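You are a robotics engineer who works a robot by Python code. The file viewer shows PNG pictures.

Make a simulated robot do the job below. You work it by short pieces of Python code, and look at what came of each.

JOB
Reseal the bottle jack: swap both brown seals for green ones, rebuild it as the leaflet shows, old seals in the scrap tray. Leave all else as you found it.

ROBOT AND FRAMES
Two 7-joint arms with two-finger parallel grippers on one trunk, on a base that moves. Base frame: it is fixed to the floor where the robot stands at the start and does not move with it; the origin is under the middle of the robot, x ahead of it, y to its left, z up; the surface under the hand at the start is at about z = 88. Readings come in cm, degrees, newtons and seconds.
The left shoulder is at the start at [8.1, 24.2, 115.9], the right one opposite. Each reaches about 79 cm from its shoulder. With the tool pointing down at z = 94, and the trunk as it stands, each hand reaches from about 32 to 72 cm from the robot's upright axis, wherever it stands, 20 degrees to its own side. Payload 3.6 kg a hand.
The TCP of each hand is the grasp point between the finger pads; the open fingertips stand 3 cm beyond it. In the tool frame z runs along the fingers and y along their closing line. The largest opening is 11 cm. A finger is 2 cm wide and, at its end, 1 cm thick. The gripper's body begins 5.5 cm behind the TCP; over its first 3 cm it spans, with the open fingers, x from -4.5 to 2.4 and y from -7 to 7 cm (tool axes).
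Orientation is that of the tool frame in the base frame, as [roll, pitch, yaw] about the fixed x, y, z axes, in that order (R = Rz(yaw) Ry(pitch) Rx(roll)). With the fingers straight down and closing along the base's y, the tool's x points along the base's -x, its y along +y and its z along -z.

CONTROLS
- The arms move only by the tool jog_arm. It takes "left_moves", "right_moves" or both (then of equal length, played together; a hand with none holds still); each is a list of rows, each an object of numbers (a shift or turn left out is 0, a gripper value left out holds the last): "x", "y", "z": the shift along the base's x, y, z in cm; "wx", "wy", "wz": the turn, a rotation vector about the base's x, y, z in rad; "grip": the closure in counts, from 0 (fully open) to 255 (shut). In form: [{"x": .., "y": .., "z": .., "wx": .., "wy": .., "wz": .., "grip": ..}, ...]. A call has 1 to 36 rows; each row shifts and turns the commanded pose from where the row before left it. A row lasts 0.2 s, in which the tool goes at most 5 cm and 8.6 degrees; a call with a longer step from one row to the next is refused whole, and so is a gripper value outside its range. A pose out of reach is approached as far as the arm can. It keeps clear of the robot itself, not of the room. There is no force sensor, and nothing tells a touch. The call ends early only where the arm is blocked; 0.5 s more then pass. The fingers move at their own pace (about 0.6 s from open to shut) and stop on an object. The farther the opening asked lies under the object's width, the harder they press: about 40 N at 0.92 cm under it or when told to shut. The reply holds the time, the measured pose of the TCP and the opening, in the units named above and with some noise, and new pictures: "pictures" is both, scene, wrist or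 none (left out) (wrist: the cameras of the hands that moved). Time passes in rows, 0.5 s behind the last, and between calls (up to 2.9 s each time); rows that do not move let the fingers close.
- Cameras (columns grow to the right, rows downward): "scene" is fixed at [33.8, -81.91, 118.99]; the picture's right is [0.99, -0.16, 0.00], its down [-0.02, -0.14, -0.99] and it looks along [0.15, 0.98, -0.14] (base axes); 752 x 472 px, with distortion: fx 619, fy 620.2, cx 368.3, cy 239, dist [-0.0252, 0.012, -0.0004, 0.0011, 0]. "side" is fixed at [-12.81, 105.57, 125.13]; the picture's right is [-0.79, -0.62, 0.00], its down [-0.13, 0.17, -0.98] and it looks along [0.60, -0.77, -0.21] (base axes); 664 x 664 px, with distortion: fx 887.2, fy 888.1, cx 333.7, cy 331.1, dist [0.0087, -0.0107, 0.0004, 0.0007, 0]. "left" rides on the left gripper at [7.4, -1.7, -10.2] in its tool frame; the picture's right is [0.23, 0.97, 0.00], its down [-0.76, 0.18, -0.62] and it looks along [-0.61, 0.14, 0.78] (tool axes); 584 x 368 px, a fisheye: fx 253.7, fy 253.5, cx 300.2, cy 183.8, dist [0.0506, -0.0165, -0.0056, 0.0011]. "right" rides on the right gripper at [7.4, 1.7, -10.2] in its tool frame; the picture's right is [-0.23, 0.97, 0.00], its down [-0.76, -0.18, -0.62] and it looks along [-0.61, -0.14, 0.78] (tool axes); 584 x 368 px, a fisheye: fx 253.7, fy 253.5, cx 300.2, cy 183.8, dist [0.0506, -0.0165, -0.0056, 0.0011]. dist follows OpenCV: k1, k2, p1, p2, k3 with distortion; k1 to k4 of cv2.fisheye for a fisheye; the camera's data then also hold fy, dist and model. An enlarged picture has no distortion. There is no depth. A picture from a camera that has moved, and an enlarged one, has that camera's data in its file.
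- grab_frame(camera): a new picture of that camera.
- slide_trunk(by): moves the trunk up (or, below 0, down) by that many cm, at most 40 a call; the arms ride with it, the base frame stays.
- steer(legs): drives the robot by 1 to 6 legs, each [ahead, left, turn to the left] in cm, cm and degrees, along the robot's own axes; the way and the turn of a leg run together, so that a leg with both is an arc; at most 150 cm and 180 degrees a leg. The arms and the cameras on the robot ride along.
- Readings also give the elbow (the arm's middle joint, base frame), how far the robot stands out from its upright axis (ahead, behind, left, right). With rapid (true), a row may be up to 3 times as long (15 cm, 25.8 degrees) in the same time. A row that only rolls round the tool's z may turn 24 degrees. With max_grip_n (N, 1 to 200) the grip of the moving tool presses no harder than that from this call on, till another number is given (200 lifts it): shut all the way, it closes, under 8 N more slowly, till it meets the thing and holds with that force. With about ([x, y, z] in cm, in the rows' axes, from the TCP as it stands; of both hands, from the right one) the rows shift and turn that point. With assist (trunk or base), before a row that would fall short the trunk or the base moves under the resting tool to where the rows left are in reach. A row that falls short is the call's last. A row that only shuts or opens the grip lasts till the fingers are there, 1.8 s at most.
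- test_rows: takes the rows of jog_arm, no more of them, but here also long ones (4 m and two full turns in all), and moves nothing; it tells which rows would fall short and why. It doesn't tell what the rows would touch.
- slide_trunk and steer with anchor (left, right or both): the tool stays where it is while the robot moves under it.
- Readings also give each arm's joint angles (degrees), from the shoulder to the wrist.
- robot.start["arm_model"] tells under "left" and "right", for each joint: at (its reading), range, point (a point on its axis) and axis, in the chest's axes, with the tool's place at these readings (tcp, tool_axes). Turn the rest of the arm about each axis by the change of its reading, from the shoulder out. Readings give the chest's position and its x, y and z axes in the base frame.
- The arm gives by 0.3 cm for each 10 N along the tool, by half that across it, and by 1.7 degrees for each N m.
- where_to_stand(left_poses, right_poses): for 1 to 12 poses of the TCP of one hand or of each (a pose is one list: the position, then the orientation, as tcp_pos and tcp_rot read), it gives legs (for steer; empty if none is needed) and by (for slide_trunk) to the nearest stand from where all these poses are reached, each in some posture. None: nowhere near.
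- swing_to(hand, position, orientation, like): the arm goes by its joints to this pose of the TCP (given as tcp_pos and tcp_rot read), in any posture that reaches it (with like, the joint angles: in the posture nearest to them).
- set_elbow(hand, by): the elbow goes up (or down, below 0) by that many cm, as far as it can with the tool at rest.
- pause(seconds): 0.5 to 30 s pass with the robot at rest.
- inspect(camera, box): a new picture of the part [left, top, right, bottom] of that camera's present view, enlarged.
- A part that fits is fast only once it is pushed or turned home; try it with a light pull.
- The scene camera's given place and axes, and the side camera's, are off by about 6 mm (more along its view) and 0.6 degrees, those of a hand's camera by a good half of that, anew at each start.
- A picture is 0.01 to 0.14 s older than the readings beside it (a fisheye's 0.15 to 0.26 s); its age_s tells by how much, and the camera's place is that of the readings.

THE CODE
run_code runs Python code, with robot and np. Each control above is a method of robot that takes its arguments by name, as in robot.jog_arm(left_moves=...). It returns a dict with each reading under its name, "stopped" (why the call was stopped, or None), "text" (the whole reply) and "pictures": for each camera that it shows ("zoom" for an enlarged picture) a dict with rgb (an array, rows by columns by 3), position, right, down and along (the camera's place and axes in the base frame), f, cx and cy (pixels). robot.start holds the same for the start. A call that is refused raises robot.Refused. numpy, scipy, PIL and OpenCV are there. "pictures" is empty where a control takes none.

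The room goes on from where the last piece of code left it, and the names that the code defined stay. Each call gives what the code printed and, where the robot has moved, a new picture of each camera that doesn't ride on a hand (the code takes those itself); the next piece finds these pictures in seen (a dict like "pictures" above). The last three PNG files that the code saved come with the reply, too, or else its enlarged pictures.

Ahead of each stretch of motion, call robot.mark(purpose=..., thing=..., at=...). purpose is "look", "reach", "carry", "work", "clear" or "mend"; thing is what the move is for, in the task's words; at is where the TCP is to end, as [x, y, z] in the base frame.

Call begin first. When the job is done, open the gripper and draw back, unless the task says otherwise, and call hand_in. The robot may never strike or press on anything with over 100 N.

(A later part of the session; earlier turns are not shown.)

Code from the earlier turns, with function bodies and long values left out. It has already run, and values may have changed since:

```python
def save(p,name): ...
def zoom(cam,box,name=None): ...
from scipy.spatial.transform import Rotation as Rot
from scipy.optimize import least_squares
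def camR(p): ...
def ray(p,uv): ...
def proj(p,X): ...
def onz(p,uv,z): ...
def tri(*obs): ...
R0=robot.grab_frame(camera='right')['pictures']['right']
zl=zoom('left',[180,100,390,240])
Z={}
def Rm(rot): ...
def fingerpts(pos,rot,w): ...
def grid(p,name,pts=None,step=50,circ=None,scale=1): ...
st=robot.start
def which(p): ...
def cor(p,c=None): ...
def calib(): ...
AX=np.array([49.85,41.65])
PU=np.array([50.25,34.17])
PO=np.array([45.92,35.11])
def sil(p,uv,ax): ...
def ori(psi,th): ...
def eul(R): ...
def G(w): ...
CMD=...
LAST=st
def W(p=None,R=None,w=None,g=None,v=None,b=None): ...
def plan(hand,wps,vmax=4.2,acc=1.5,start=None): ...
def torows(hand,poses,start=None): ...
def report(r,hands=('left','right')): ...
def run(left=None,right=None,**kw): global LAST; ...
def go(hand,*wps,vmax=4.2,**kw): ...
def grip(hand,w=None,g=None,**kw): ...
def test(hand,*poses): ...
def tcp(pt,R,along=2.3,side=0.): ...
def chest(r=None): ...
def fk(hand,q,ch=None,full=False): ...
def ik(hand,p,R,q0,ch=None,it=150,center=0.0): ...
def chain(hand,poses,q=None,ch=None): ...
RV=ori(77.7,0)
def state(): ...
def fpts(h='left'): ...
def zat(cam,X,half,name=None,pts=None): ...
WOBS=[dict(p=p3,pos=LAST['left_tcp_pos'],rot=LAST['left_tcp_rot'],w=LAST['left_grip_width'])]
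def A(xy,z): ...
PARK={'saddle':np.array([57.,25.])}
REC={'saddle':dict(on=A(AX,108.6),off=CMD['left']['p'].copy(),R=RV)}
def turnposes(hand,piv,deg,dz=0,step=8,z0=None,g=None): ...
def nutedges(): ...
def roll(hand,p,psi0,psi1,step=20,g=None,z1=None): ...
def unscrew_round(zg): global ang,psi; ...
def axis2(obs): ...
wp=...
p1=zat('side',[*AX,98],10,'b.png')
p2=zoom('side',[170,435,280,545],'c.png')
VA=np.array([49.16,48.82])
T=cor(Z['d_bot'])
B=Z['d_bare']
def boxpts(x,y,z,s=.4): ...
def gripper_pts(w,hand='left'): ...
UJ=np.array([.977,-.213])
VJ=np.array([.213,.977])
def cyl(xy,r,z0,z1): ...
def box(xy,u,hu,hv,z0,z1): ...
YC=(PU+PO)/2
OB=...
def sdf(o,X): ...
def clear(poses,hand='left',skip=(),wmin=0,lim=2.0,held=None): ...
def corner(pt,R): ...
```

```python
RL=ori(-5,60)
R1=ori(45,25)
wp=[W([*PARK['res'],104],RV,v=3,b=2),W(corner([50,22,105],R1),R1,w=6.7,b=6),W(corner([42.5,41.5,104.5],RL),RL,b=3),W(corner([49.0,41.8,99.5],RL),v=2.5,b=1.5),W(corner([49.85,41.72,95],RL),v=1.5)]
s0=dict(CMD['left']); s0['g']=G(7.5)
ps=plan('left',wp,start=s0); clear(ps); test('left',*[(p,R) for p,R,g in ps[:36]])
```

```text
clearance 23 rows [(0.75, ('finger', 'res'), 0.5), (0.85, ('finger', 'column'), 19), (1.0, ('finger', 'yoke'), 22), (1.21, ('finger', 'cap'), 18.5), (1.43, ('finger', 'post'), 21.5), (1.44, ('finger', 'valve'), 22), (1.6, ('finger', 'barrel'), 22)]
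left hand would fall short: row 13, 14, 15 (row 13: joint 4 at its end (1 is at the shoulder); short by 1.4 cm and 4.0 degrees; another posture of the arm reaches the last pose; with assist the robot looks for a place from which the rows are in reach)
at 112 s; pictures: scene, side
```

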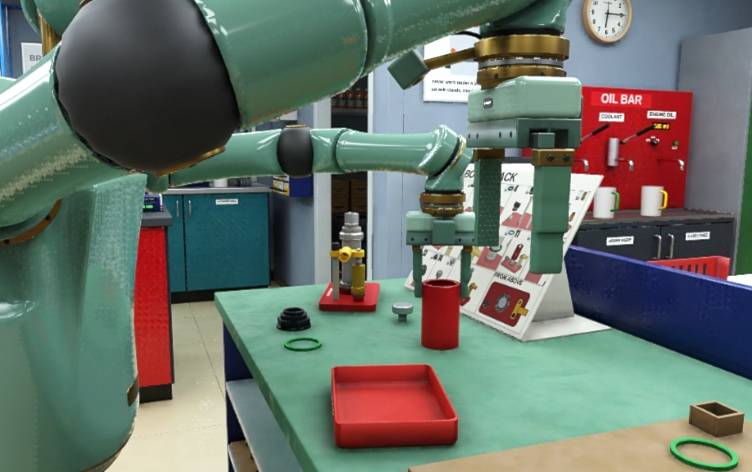

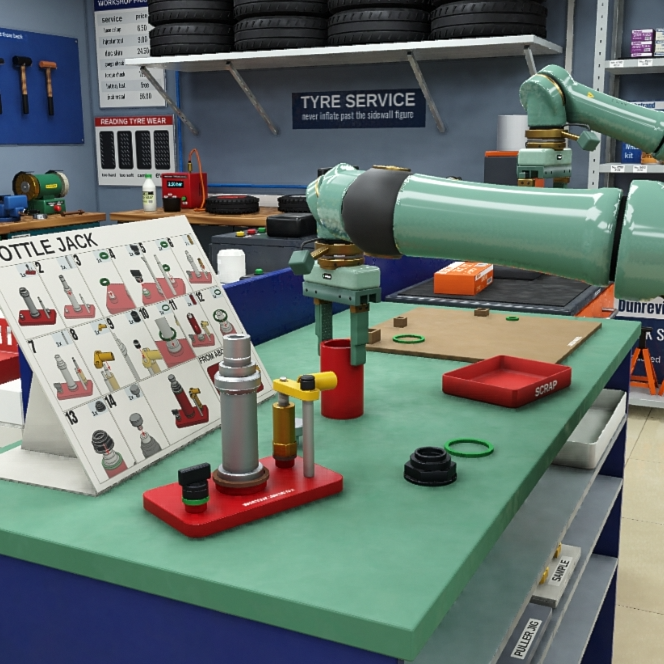

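```python
R1=ori(40,20); R2=ori(-5,45)
wp=[W([*PARK['res'],104],RV,v=3,b=2),W(corner([53,25,107],R1),R1,w=6.7,b=6),W(corner([49,41.7,108],R2),R2,b=1.5),W(corner([49.5,41.72,101],RL),RL,v=3,b=1.5),W(corner([49.85,41.72,95],RL),v=1.5)]
ps=plan('left',wp,start=s0); clear(ps); r=test('left',*[(p,R) for p,R,g in ps[:36]])
if 'every row' in r['text']:
    robot.mark(purpose='clear',thing='reservoir',at=[*PARK['res'],104])
    grip('left',w=7.5)
    robot.mark(purpose='reach',thing='large brown seal',at=list(corner([*AX,90.1],RL)))
    run(left=ps)
    p1=zat('scene',[*AX,96],8,'a.png',fpts()); p2=zat('side',[*AX,95],7,'b.png',fpts())
    p3=zoom('left',[190,60,410,260]); grid(p3,'c.png',fpts()+[[*AX,105.8],[*PU,99.73],[*PO,100.8],[*AX,90.97]])
    WOBS.append(dict(p=p3,pos=LAST['left_tcp_pos'],rot=LAST['left_tcp_rot'],w=LAST['left_grip_width']))
```

```text
clearance 22 rows [(0.75, ('finger', 'res'), 0.5), (0.86, ('finger', 'column'), 18.5), (0.99, ('finger', 'yoke'), 19.5), (1.22, ('finger', 'cap'), 18.5), (1.43, ('finger', 'post'), 20), (1.44, ('finger', 'valve'), 21), (1.6, ('finger', 'barrel'), 21)]
every row is in reach
left t 112.9 pos [60.03 10.91 98.81] err [ 0.03 -0.09 -0.04] roterr [-0.02 -0.1   0.  ] w 7.49 q [ 105   17  -95   66  130 -108  -19] elb [ 39.  31. 118.]
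left t 117.7 pos [47.8  41.76 97.16] err [ 0.04 -0.14 -0.21] roterr [0.06 0.1  0.19] w 6.63 q [  85   98  -96  129   29  -33 -103] elb [  7.  55. 116.]
at 118 s; pictures: scene, side, a.png, b.png, c.png
```

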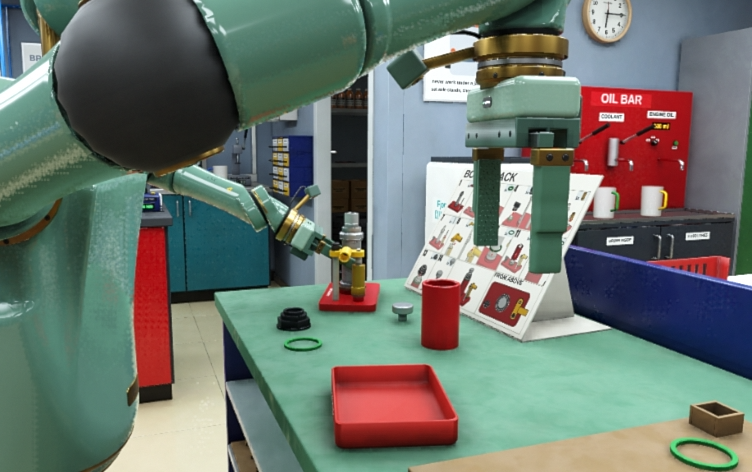

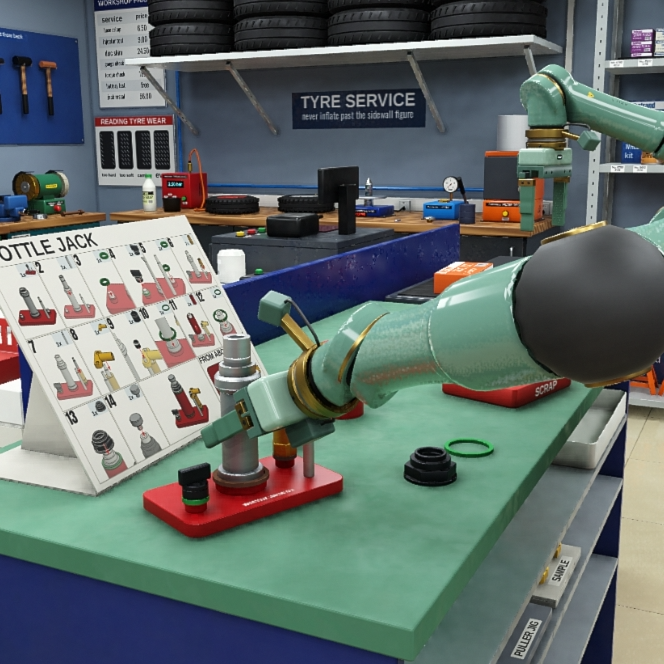

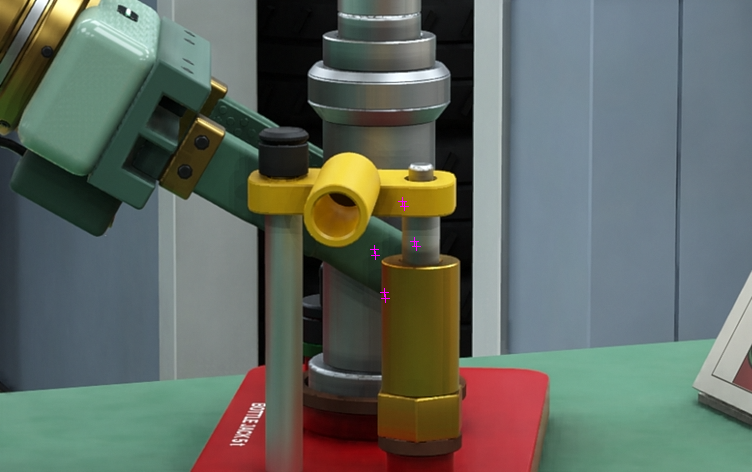

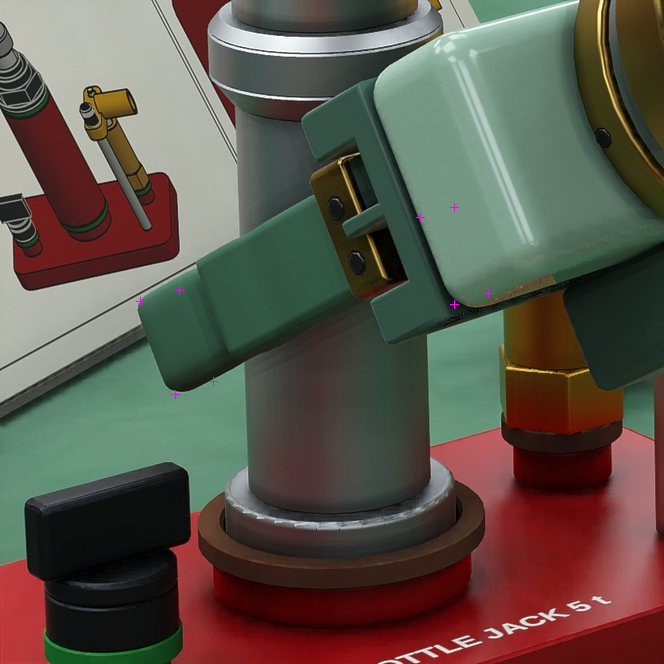

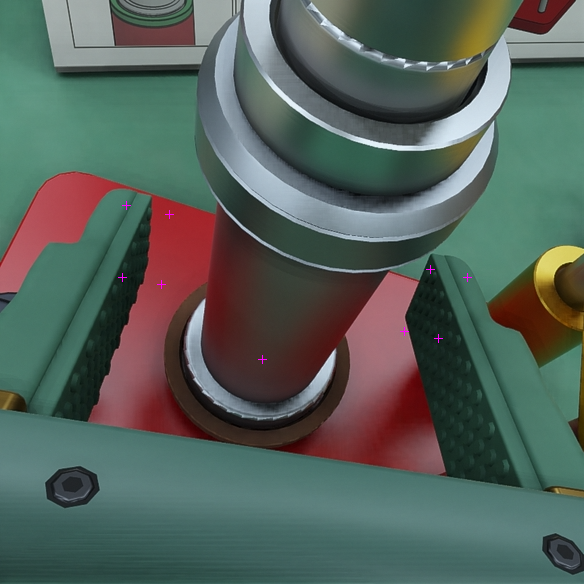

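```python
def mount(o):
    R=Rm(o['rot']); return R.T@(np.array(o['p']['position'])-o['pos']),R.T@camR(o['p'])
print([mount(o)[0] for o in WOBS]); 
MNT={'left':(np.mean([mount(o)[0] for o in WOBS],0),mount(WOBS[0])[1])}
o=dict(p=R0,pos=st['right_tcp_pos'],rot=st['right_tcp_rot']); MNT['right']=mount(o); print(MNT)
WC={'left':np.zeros(6),'right':np.zeros(6)}
def wcam(p,hand='left',pos=(0,0,0),R=np.eye(3),c=None):
    c=WC[hand] if c is None else c; q=dict(p); t,Q=MNT[hand]
    q['position']=np.array(pos)+R@(t+c[:3]); q['right'],q['down'],q['along']=(R@Rot.from_rotvec(c[3:]).as_matrix()@Q).T; return q
o0,o1=WOBS
tf=[(o0['p'],(410,249),(1,-(5.52/2+.1),3)),(o0['p'],(384,313),(-1,-(5.52/2+.1),3)),(o0['p'],(177,202),(1,5.52/2+.1,3)),
(o1['p'],(434,255),(1,-(6.65/2+.1),3)),(o1['p'],(405,316),(-1,-(6.65/2+.1),3)),(o1['p'],(151,196),(1,6.65/2+.1,3))]
print([proj(wcam(p),X)[0] for p,uv,X in tf])
tf=[(p,uv,np.array(X)*[1,-1,1]) for p,uv,X in tf]
print([proj(wcam(p),X)[0] for p,uv,X in tf])
wf=[(0,(287,232),[*AX,107.25]),(0,(196,304),[*PO,100.8]),(0,(296,312),[*PU,99.73])]
PO_=[(np.array([49.9,41.68,111.52]),RV),(CMD['left']['p']+[0,-.1,-.1],RL)]
def circ_res(cam,uv,c,r):
    X=onz(cam,uv,c[2]); return (np.linalg.norm(X[:2]-c[:2])-r)
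cf=[(1,uv,np.array([*AX,90.97]),3.0,.03) for uv in [(164,360),(180,412),(215,438),(260,445),(310,431),(342,398),(350,360),(176,314),(198,290)]]
def res(x):
    c=x[:6]; r=list(c[:3]/.35)+list(c[3:]/np.radians(.4)); D=x[6:].reshape(-1,6); r+=list((D[:,:3]/.08).ravel())+list((D[:,3:]/np.radians(.15)).ravel())
    for p,uv,X in tf: r+=list((proj(wcam(p,c=c),X)[0]-uv)/2.5)
    cams=[wcam(WOBS[i]['p'],'left',PO_[i][0]+D[i,:3],Rot.from_rotvec(D[i,3:]).as_matrix()@PO_[i][1],c) for i in range(2)]
    for i,uv,X in wf: r+=list((proj(cams[i],X)[0]-uv)/1.5)
    for i,uv,cc,rr,s in cf: r.append(circ_res(cams[i],uv,cc,rr)/s)
    return np.array(r)
s=least_squares(res,np.zeros(18)); print(s.cost,s.fun.round(1)); WC['left']=s.x[:6]; print(s.x[:3],np.degrees(s.x[3:6]),s.x[6:9],s.x[12:15])
print('corner now',PO_[1][0]+s.x[12:15]+RL@[-1,0,3])
```

```text
[array([  7.35,  -1.8 , -10.13]), array([  7.53,  -1.82, -10.16])]
{'left': (array([  7.44,  -1.81, -10.14]), array([[ 0.23, -0.76, -0.61],
       [ 0.97,  0.18,  0.14],
       [-0.  , -0.62,  0.78]])), 'right': (array([  7.41,   1.82, -10.12]), array([[-0.23, -0.76, -0.61],
       [ 0.97, -0.18, -0.14],
       [-0.  , -0.62,  0.78]]))}
[array([188.21, 214.68]), array([179.01, 285.07]), array([414.84, 262.76]), array([164.4 , 209.63]), array([157.06, 280.8 ]), array([435.89, 267.23])]
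[array([414.84, 262.76]), array([388.97, 325.98]), array([188.21, 214.68]), array([435.89, 267.23]), array([408.57, 329.8 ]), array([164.4 , 209.63])]
24.6090532923957 [-1.   1.   0.3  0.2  0.1  1.2 -0.1 -1.6  1.   1.8  0.3  0.8 -0.2  0.1  0.2  0.5 -0.5  0.   0.1 -0.   0.3  0.7  0.1 -0.6 -0.8 -0.6 -0.1  1.1  0.7
 -0.2 -0.1  0.9 -0.7  1.   0.9 -0.9 -0.8  3.3  1.5 -2.4 -2.2  0.5  1.5 -1.3 -0.9]
[-0.36  0.35  0.09] [0.09 0.05 0.48] [-0.01 -0.13  0.08] [0.14 0.02 0.07]
corner now [49.99 41.64 94.97]
at 118 s; pictures: none, as the robot has not moved
```

```python
go('left',W(corner([49.8,41.73,90.2],RL),v=1.5))
p0=zat('side',[*AX,92],5.5,'c.png',fpts())
grip('left',g=255,max_grip_n=40)
REC['bigseal']=dict(on=CMD['left']['p'].copy(),R=RL)
robot.mark(purpose='work',thing='large brown seal',at=list(corner([*AX,91.7],RL)))
go('left',W(corner([49.8,41.73,91.8],RL),v=.5))
p1=zat('side',[*AX,92],5.5,'a.png'); p3=zoom('left',[190,60,410,260],'b.png')
```

```text
left t 118.9 pos [47.69 41.89 92.42] err [-0.02 -0.02 -0.15] roterr [0.06 0.1  0.29] w 6.63 q [  84   94 -104  125    9  -31  -86] elb [  9.  56. 115.]
left t 119.8 pos [47.72 41.9  92.4 ] err [ 0.01 -0.01 -0.17] roterr [0.08 0.29 0.09] w 5.81 q [  83   94 -103  125    9  -31  -87] elb [  8.  56. 115.]
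left t 121.1 pos [47.69 41.8  94.02] err [-0.02 -0.11 -0.15] roterr [0.07 0.19 0.19] w 5.81 q [  83   96 -100  127   16  -32  -92] elb [  8.  55. 115.]
at 121 s; pictures: scene, side, c.png, a.png, b.png
```

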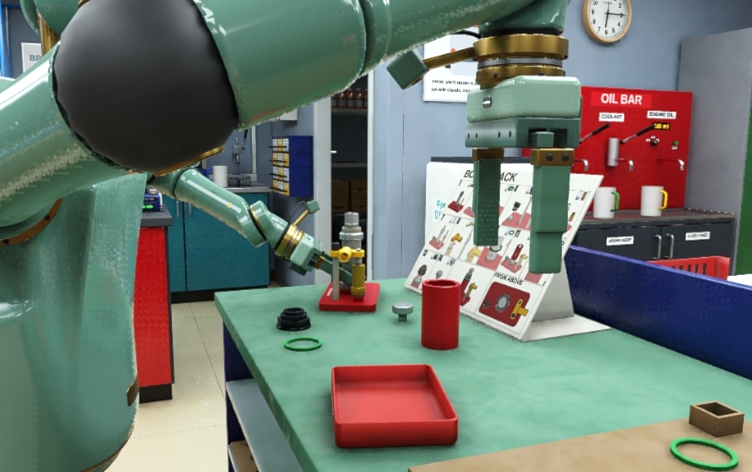

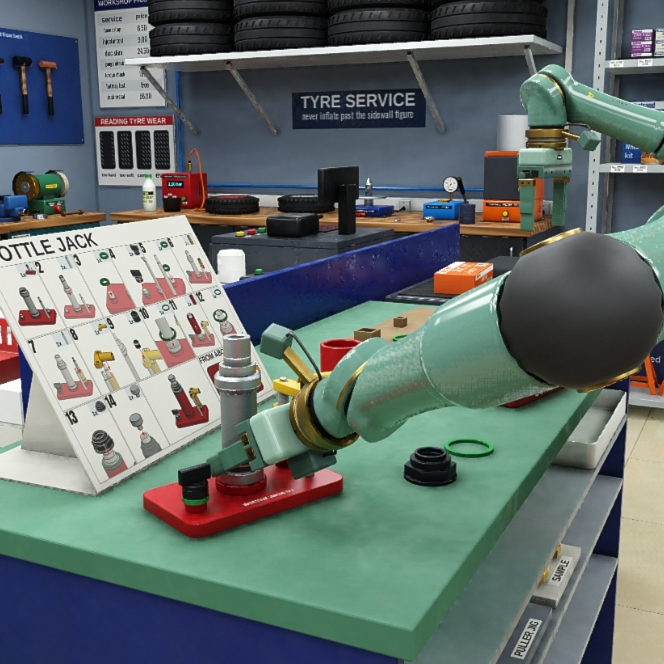

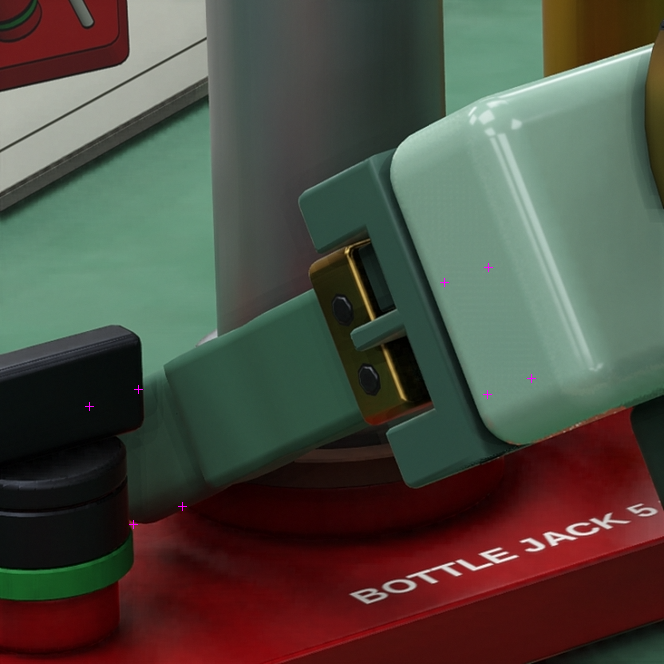

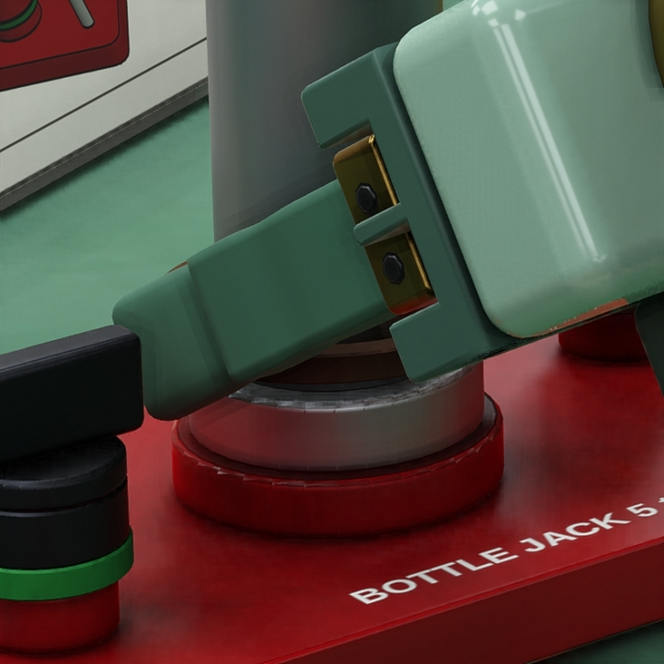

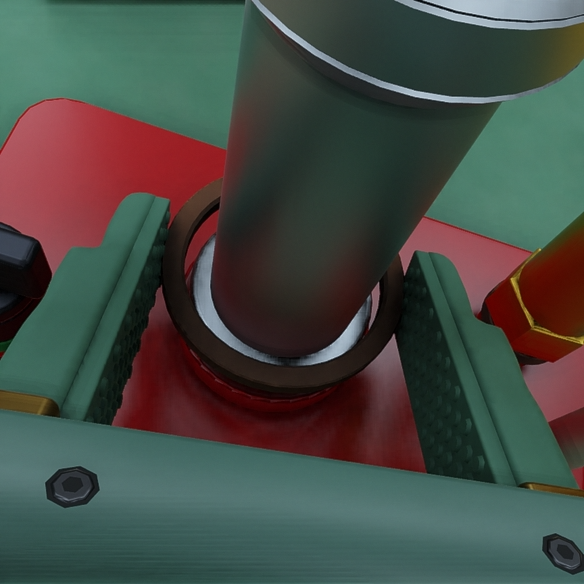

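```python
REF_big=p3
robot.mark(purpose='carry',thing='large brown seal',at=[47,-14,92])
go('left',W(corner([49.8,41.73,98.8],RL),v=2.5))
p1=zat('scene',[*AX,100],5,'a.png'); p3=zoom('left',[190,60,410,260],'b.png'); p2=zat('side',[*AX,100],5.5,'c.png')
```

```text
left t 122.4 pos [ 47.64  41.74 101.02] err [-0.07 -0.17 -0.15] roterr [0.08 0.29 0.19] w 5.81 q [  86  100  -88  131   46  -37 -114] elb [  6.  55. 116.]
at 122 s; pictures: scene, side, a.png, b.png, c.png
```

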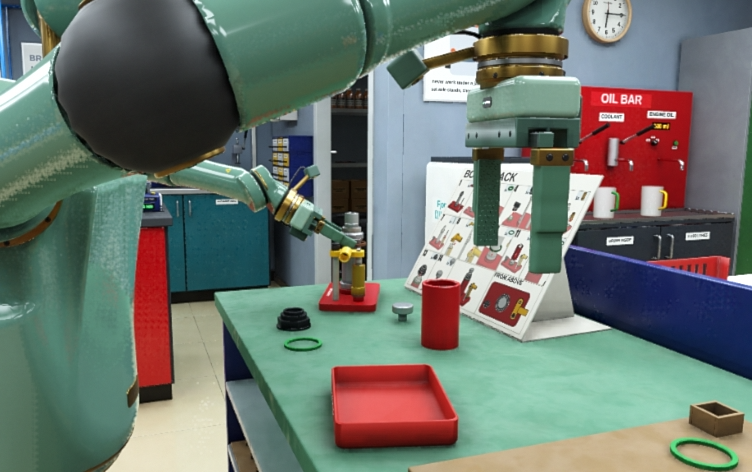

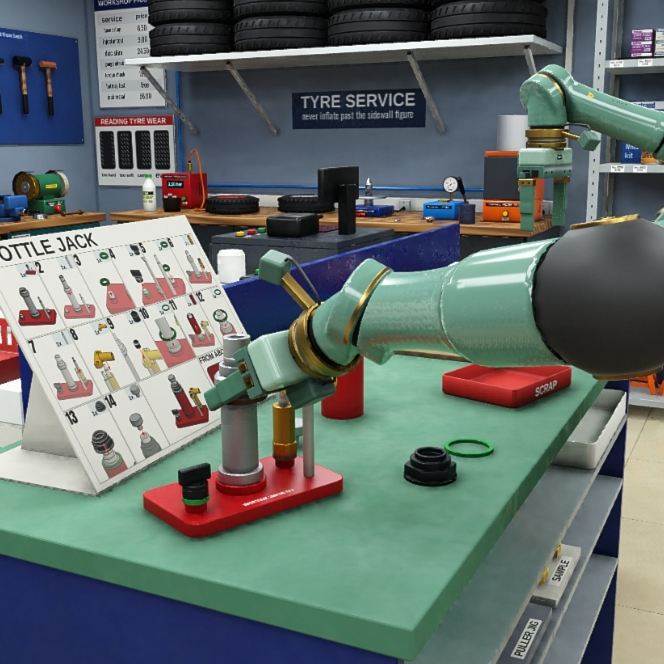

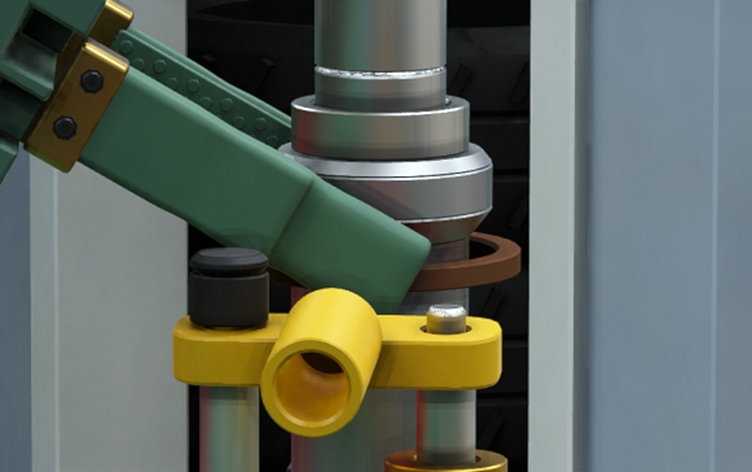

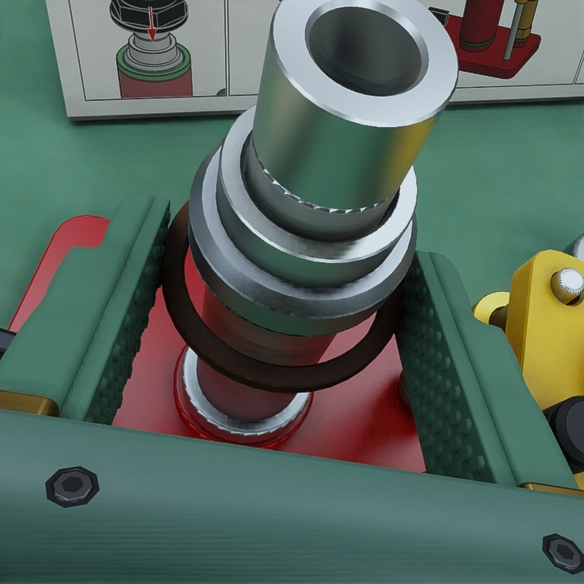

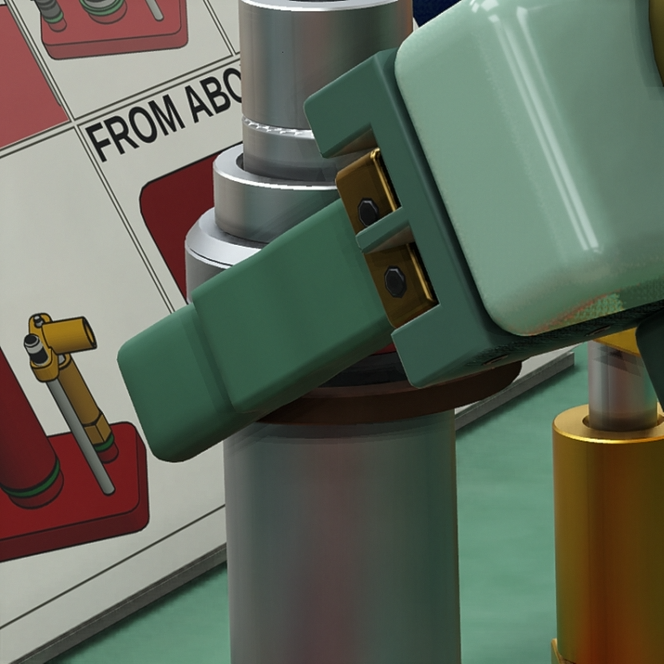

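```python
tc=np.array([47.05,-13.9]); tu=np.array([.997,-.07]); tv=np.array([.07,.997])
OB['tray']=[box(tc+tu*s*6.45,tu,.2,8.7,88,90.9) for s in (1,-1)]+[box(tc+tv*s*8.55,tu,6.6,.2,88,90.9) for s in (1,-1)]+[box(tc,tu,6.6,8.7,88,88.3)]
def ringpts(c,R_,r,h=.5):
    t=np.linspace(0,6.28,30); return np.concatenate([np.array(c)+np.stack([r*np.cos(t),r*np.sin(t),0*t+z],1)@R_.T for z in (-h/2,h/2)])
heldbig=ringpts(np.array([-1,0,3])+RL.T@[0,0,.65],RL.T,3)
RT=ori(-25,48); R1=ori(-10,45)
wp=[W(corner([49.8,41.73,101.6],RL),RL,v=.8,b=.3),W(corner([49.8,41.73,107.3],RL),v=2,b=.8),W(corner([54,28,107.5],R1),R1,b=5),W(corner([50,5,102],RT),RT,b=5),W(corner([47.5,-11.5,95],RT),b=3),W(corner([47.5,-11.5,88.9],RT),v=1.5)]
ps=plan('left',wp); clear(ps,wmin=5.9,held=heldbig); r=test('left',*[(p,R) for p,R,g in ps[:36]])
```

```text
clearance 26 rows [(0.37, ('held', 'tray'), 25), (0.44, ('finger', 'column'), 0), (0.48, ('held', 'column'), 2), (0.6, ('finger', 'tray'), 25), (0.67, ('held', 'table'), 25), (0.9, ('finger', 'table'), 25), (1.09, ('body', 'tray'), 25), (1.71, ('finger', 'cap'), 0)]
every row is in reach
at 122 s; pictures: scene, side
```

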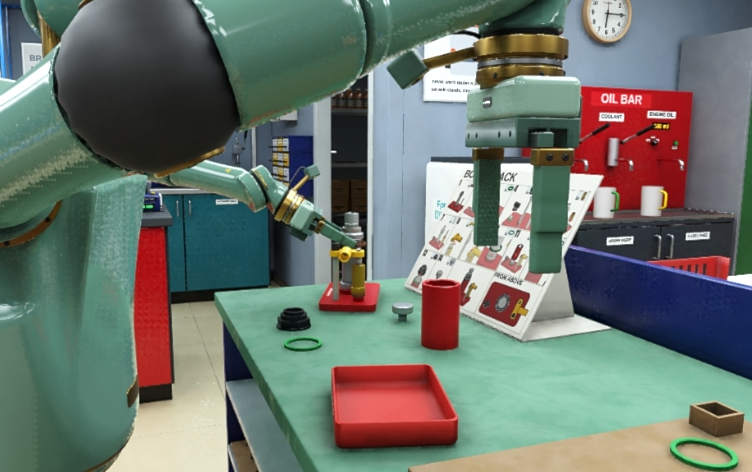

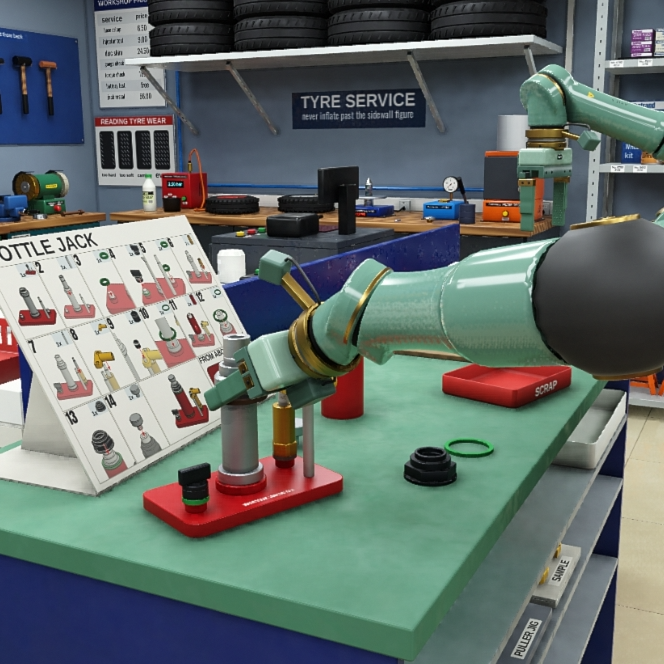

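```python
robot.mark(purpose='carry',thing='large brown seal',at=list(wp[-1]['p']))
run(left=ps)
p1=zat('scene',[47,-12,91],7,'a.png'); p3=zoom('left',[190,60,410,260],'b.png')
```

```text
left t 128.1 pos [ 46.02 -11.02  91.53] err [-0.07 -0.18 -0.12] roterr [-0.  -0.   0.1] w 5.81 q [ 84   4 -98 108  54 -97 -64] elb [ 38.  23. 107.]
at 128 s; pictures: scene, side, a.png, b.png
```

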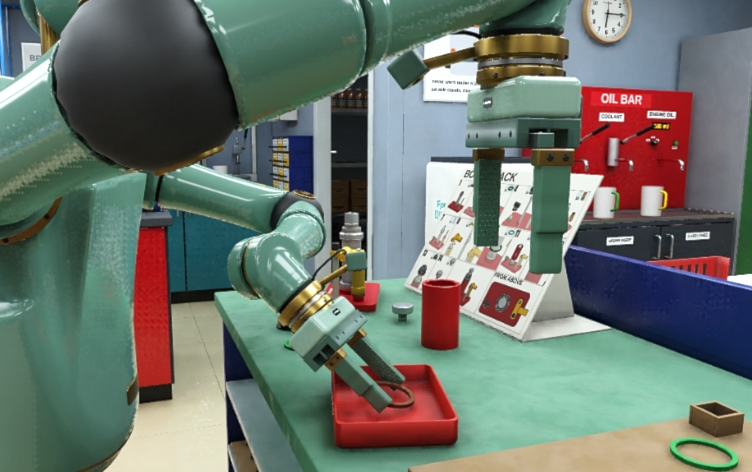

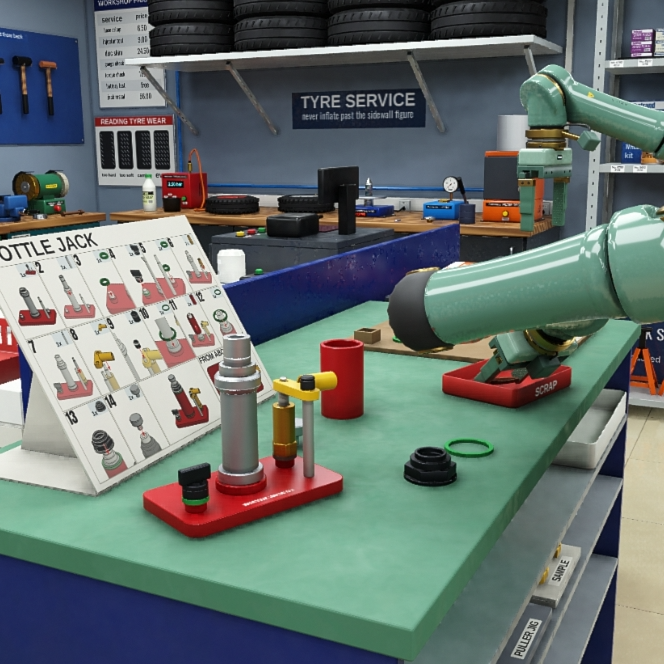

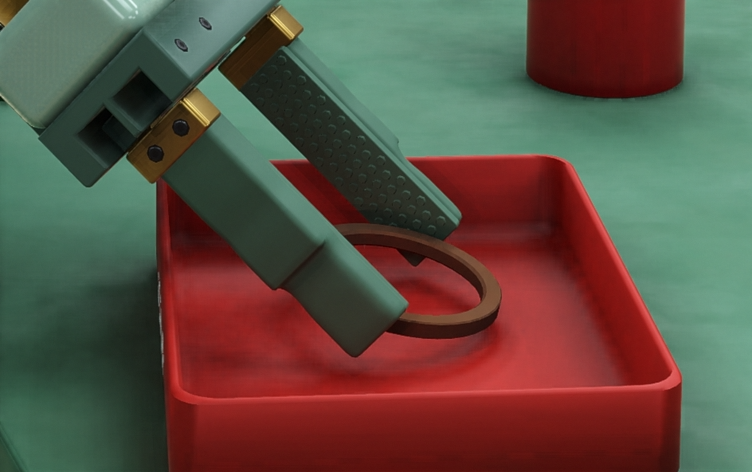

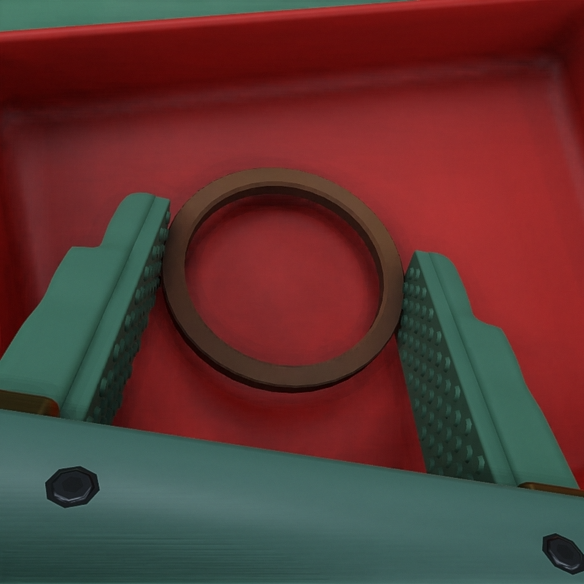

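```python
REF_big2=p3
robot.mark(purpose='clear',thing='large brown seal',at=[46,-10,98])
RC=ori(-40,0)
wp=[W(corner([47.5,-11,95],RT),RT,v=3,b=3),W([46.5,15,107],ori(-35,15),w=3.2,b=6),W([*PO+[0,.1],107.5],RC,b=2),W([*PO+[0,.1],103.1],v=1.5)]
s0=dict(CMD['left']); s0['g']=G(7.0)
ps=plan('left',wp,start=s0); clear(ps); r=test('left',*[(p,R) for p,R,g in ps[:36]])
if 'every row' in r['text']:
    grip('left',w=7.0)
    robot.mark(purpose='reach',thing='post cap',at=[*PO,103.1])
    run(left=ps)
    p1=zat('scene',[*PO,100.5],4.5,'a.png',fpts()); p2=zat('side',[*PO,100.5],5,'b.png',fpts())
    p3=zoom('left',[220,110,380,250]); grid(wcam(p3,'left',CMD['left']['p']+[0,-.1,-.1],RC),'c.png',[[*AX,105.8],[*PU,99.73],[*PO,100.8]])
```

```text
clearance 19 rows [(0.71, ('finger', 'yoke'), 18), (0.72, ('finger', 'cap'), 17.5), (0.97, ('finger', 'tray'), 0), (1.12, ('finger', 'post'), 17.5), (1.86, ('finger', 'table'), 0)]
every row is in reach
left t 128.7 pos [ 46.03 -11.02  91.51] err [-0.06 -0.18 -0.14] roterr [-0.  -0.   0.1] w 7.03 q [ 84   4 -98 108  54 -97 -64] elb [ 38.  23. 107.]
left t 132.9 pos [ 45.93  35.12 103.05] err [ 0.01 -0.09 -0.05] roterr [-0.01  0.14  0.  ] w 3.2 q [ 101   67  -80  108  138 -125 -134] elb [ 23.  52. 116.]
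at 133 s; pictures: scene, side, a.png, b.png, c.png
```

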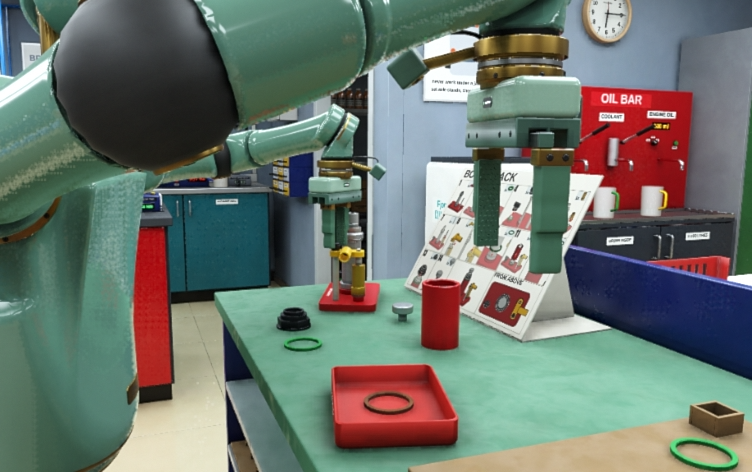

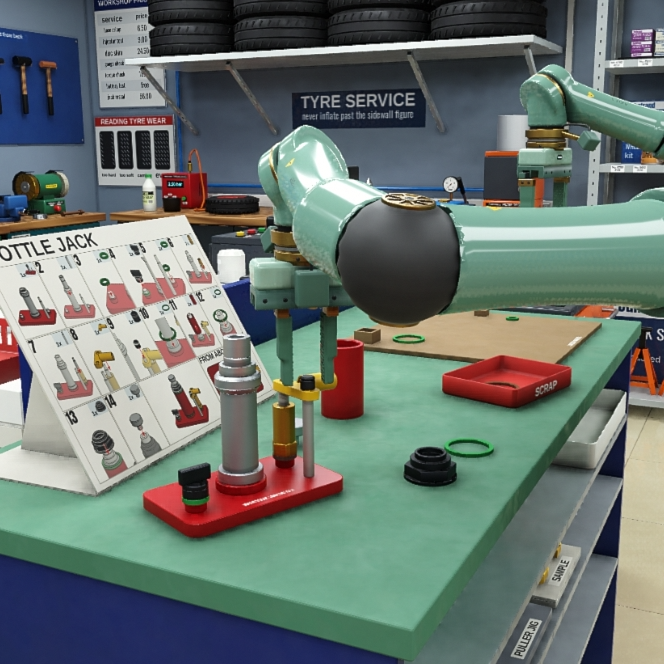

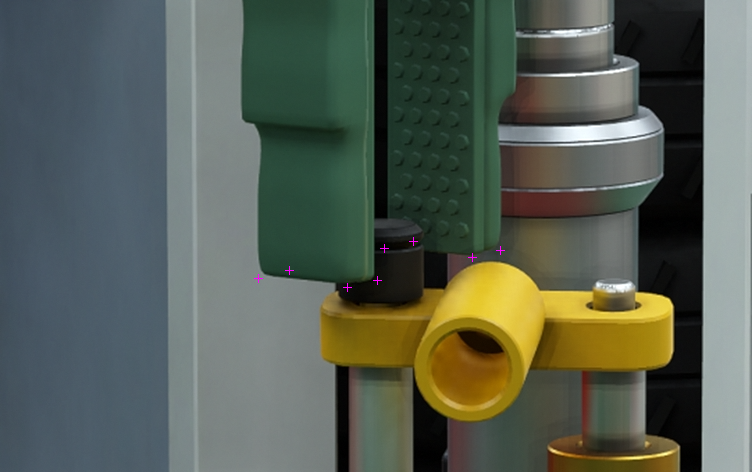

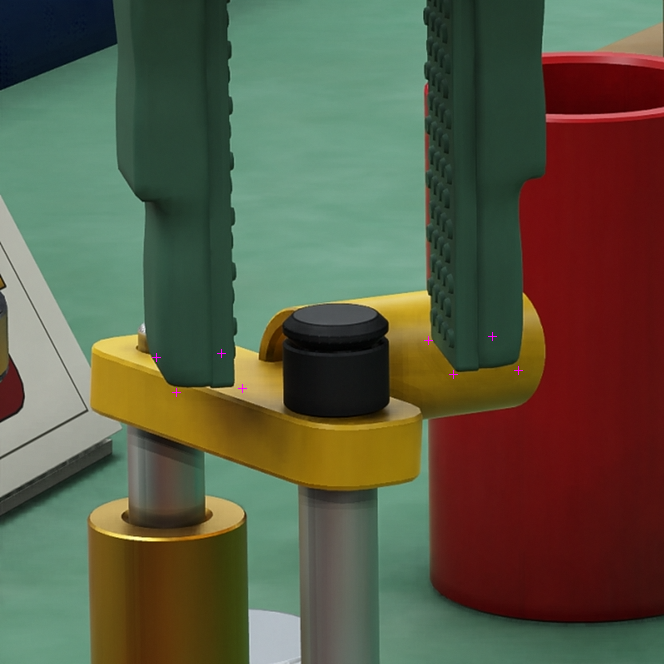

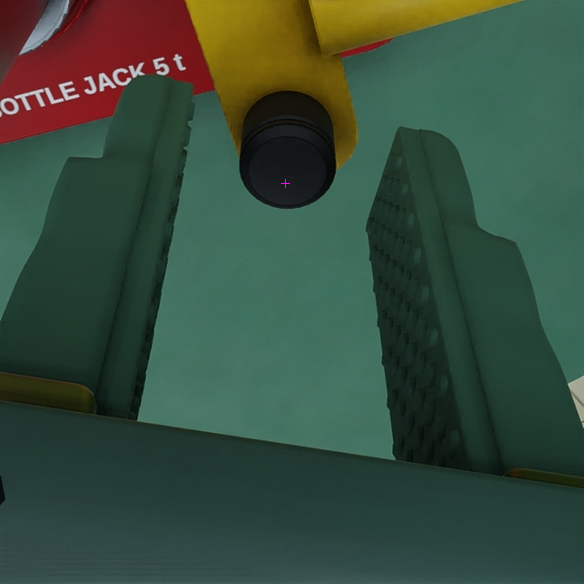

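```python
PC=np.array([45.92,35.18])
run(left=[(np.array([*PC,102.98]),RC,G(2.2)),(np.array([*PC,102.98]),RC,255),(np.array([*PC,102.98]),RC,255)])
REC['cap']=dict(on=CMD['left']['p'].copy(),R=RC)
p0=zat('side',[*PO,100.5],5,'c.png')
robot.mark(purpose='work',thing='post cap',at=[*PO,103.7])
go('left',W([*PC,103.7],v=.3))
p1=zat('scene',[*PO,100.5],4.5,'a.png'); p2=zat('side',[*PO,100.5],5,'b.png')
```

```text
left t 133.7 pos [ 45.9   35.12 103.03] err [-0.02 -0.06  0.05] roterr [ 0.06  0.08 -0.1 ] w 1.44 q [ 101   67  -80  108  138 -125 -134] elb [ 23.  52. 116.]
left t 134.8 pos [ 45.93  35.22 103.67] err [ 0.01  0.04 -0.03] roterr [-0.01  0.14 -0.1 ] w 1.44 q [ 102   67  -80  108  139 -126 -134] elb [ 23.  52. 117.]
at 135 s; pictures: scene, side, c.png, a.png, b.png
```

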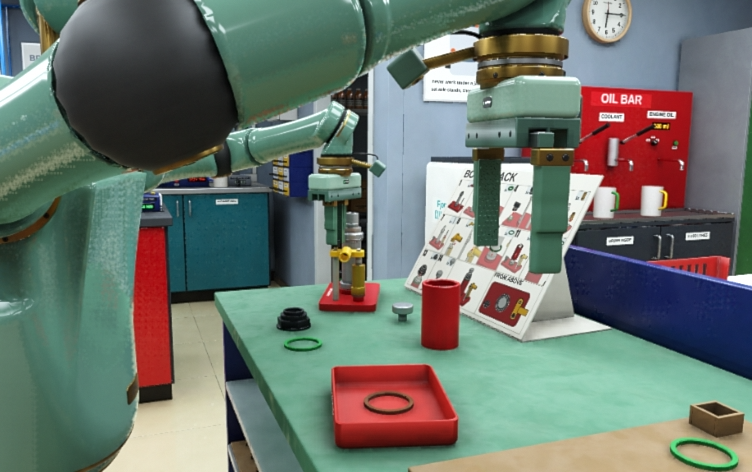

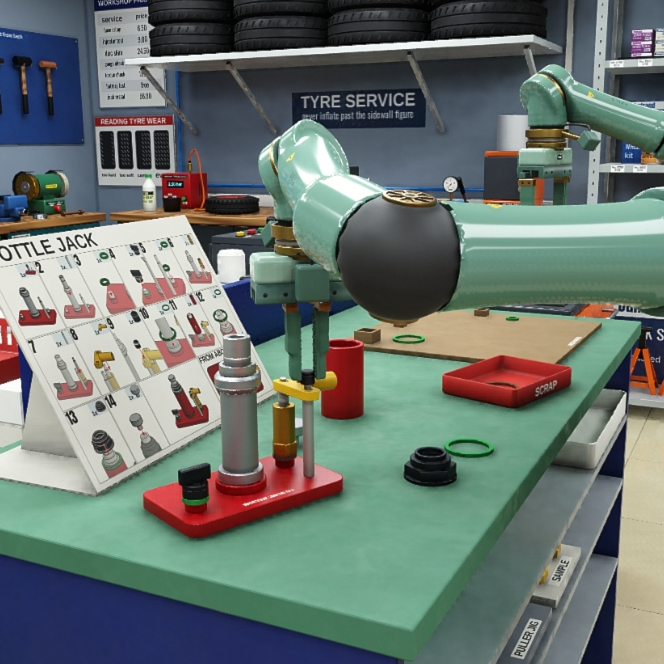

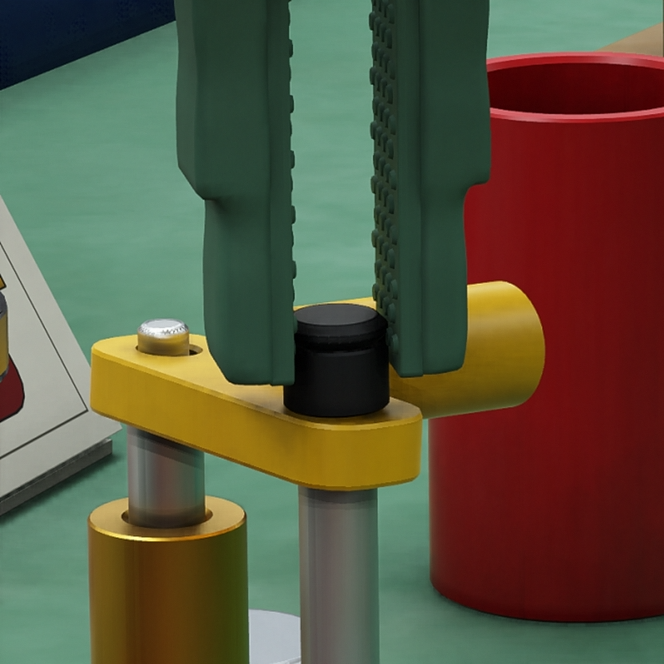

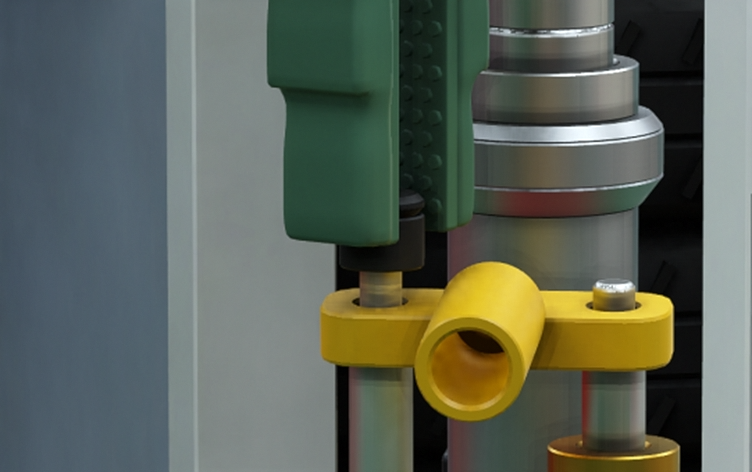

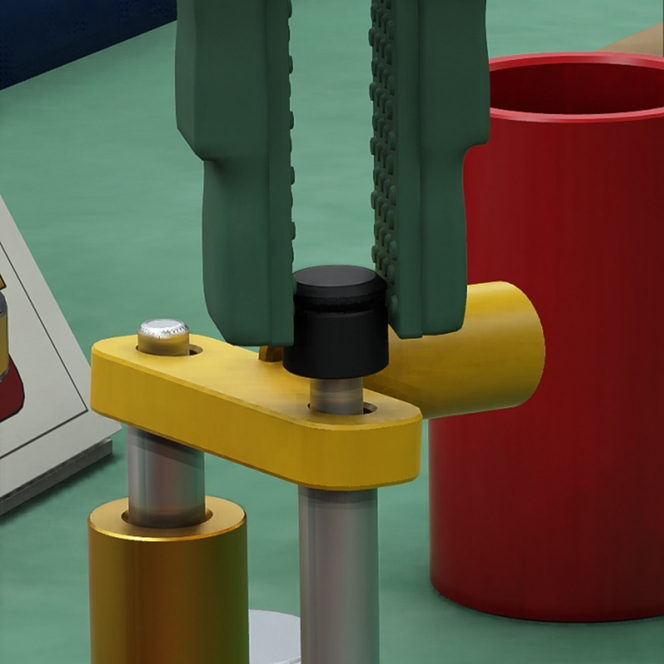

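```python
PARK['cap']=np.array([35.5,36.]); RCP=ori(30,0)
OB['cap']=[cyl(PARK['cap'],.8,88,89.4)]
wp=[W([*PC,106],RC,v=1.5,b=1),W([38,36,104],ori(10,0),b=3),W([*PARK['cap'],96],RCP,b=2),W([*PARK['cap'],92.6],b=.5),W([*PARK['cap'],91.6],v=.6)]
ps=plan('left',wp); clear(ps,wmin=1.5,skip=('cap',)); r=test('left',*[(p,R) for p,R,g in ps[:36]])
robot.mark(purpose='carry',thing='post cap',at=[*PARK['cap'],91.6])
run(left=ps)
p1=zat('scene',[*PARK['cap'],89.5],4.5,'a.png'); p2=zat('side',[*PARK['cap'],89.5],4,'b.png'); p3=zat('scene',[*YC,99],4.5,'c.png'); Z['s_yoke']=p3
```

```text
clearance 15 rows [(0.6, ('finger', 'table'), 14), (1.24, ('finger', 'post'), 0), (1.83, ('finger', 'yoke'), 0)]
every row is in reach
left t 138.0 pos [35.58 35.92 91.66] err [ 0.08 -0.08  0.06] roterr [ 0.36 -0.02  0.  ] w 1.44 q [ 92  84 -94 131 112 -99 -72] elb [ 14.  55. 115.]
at 138 s; pictures: scene, side, a.png, b.png, c.png
```

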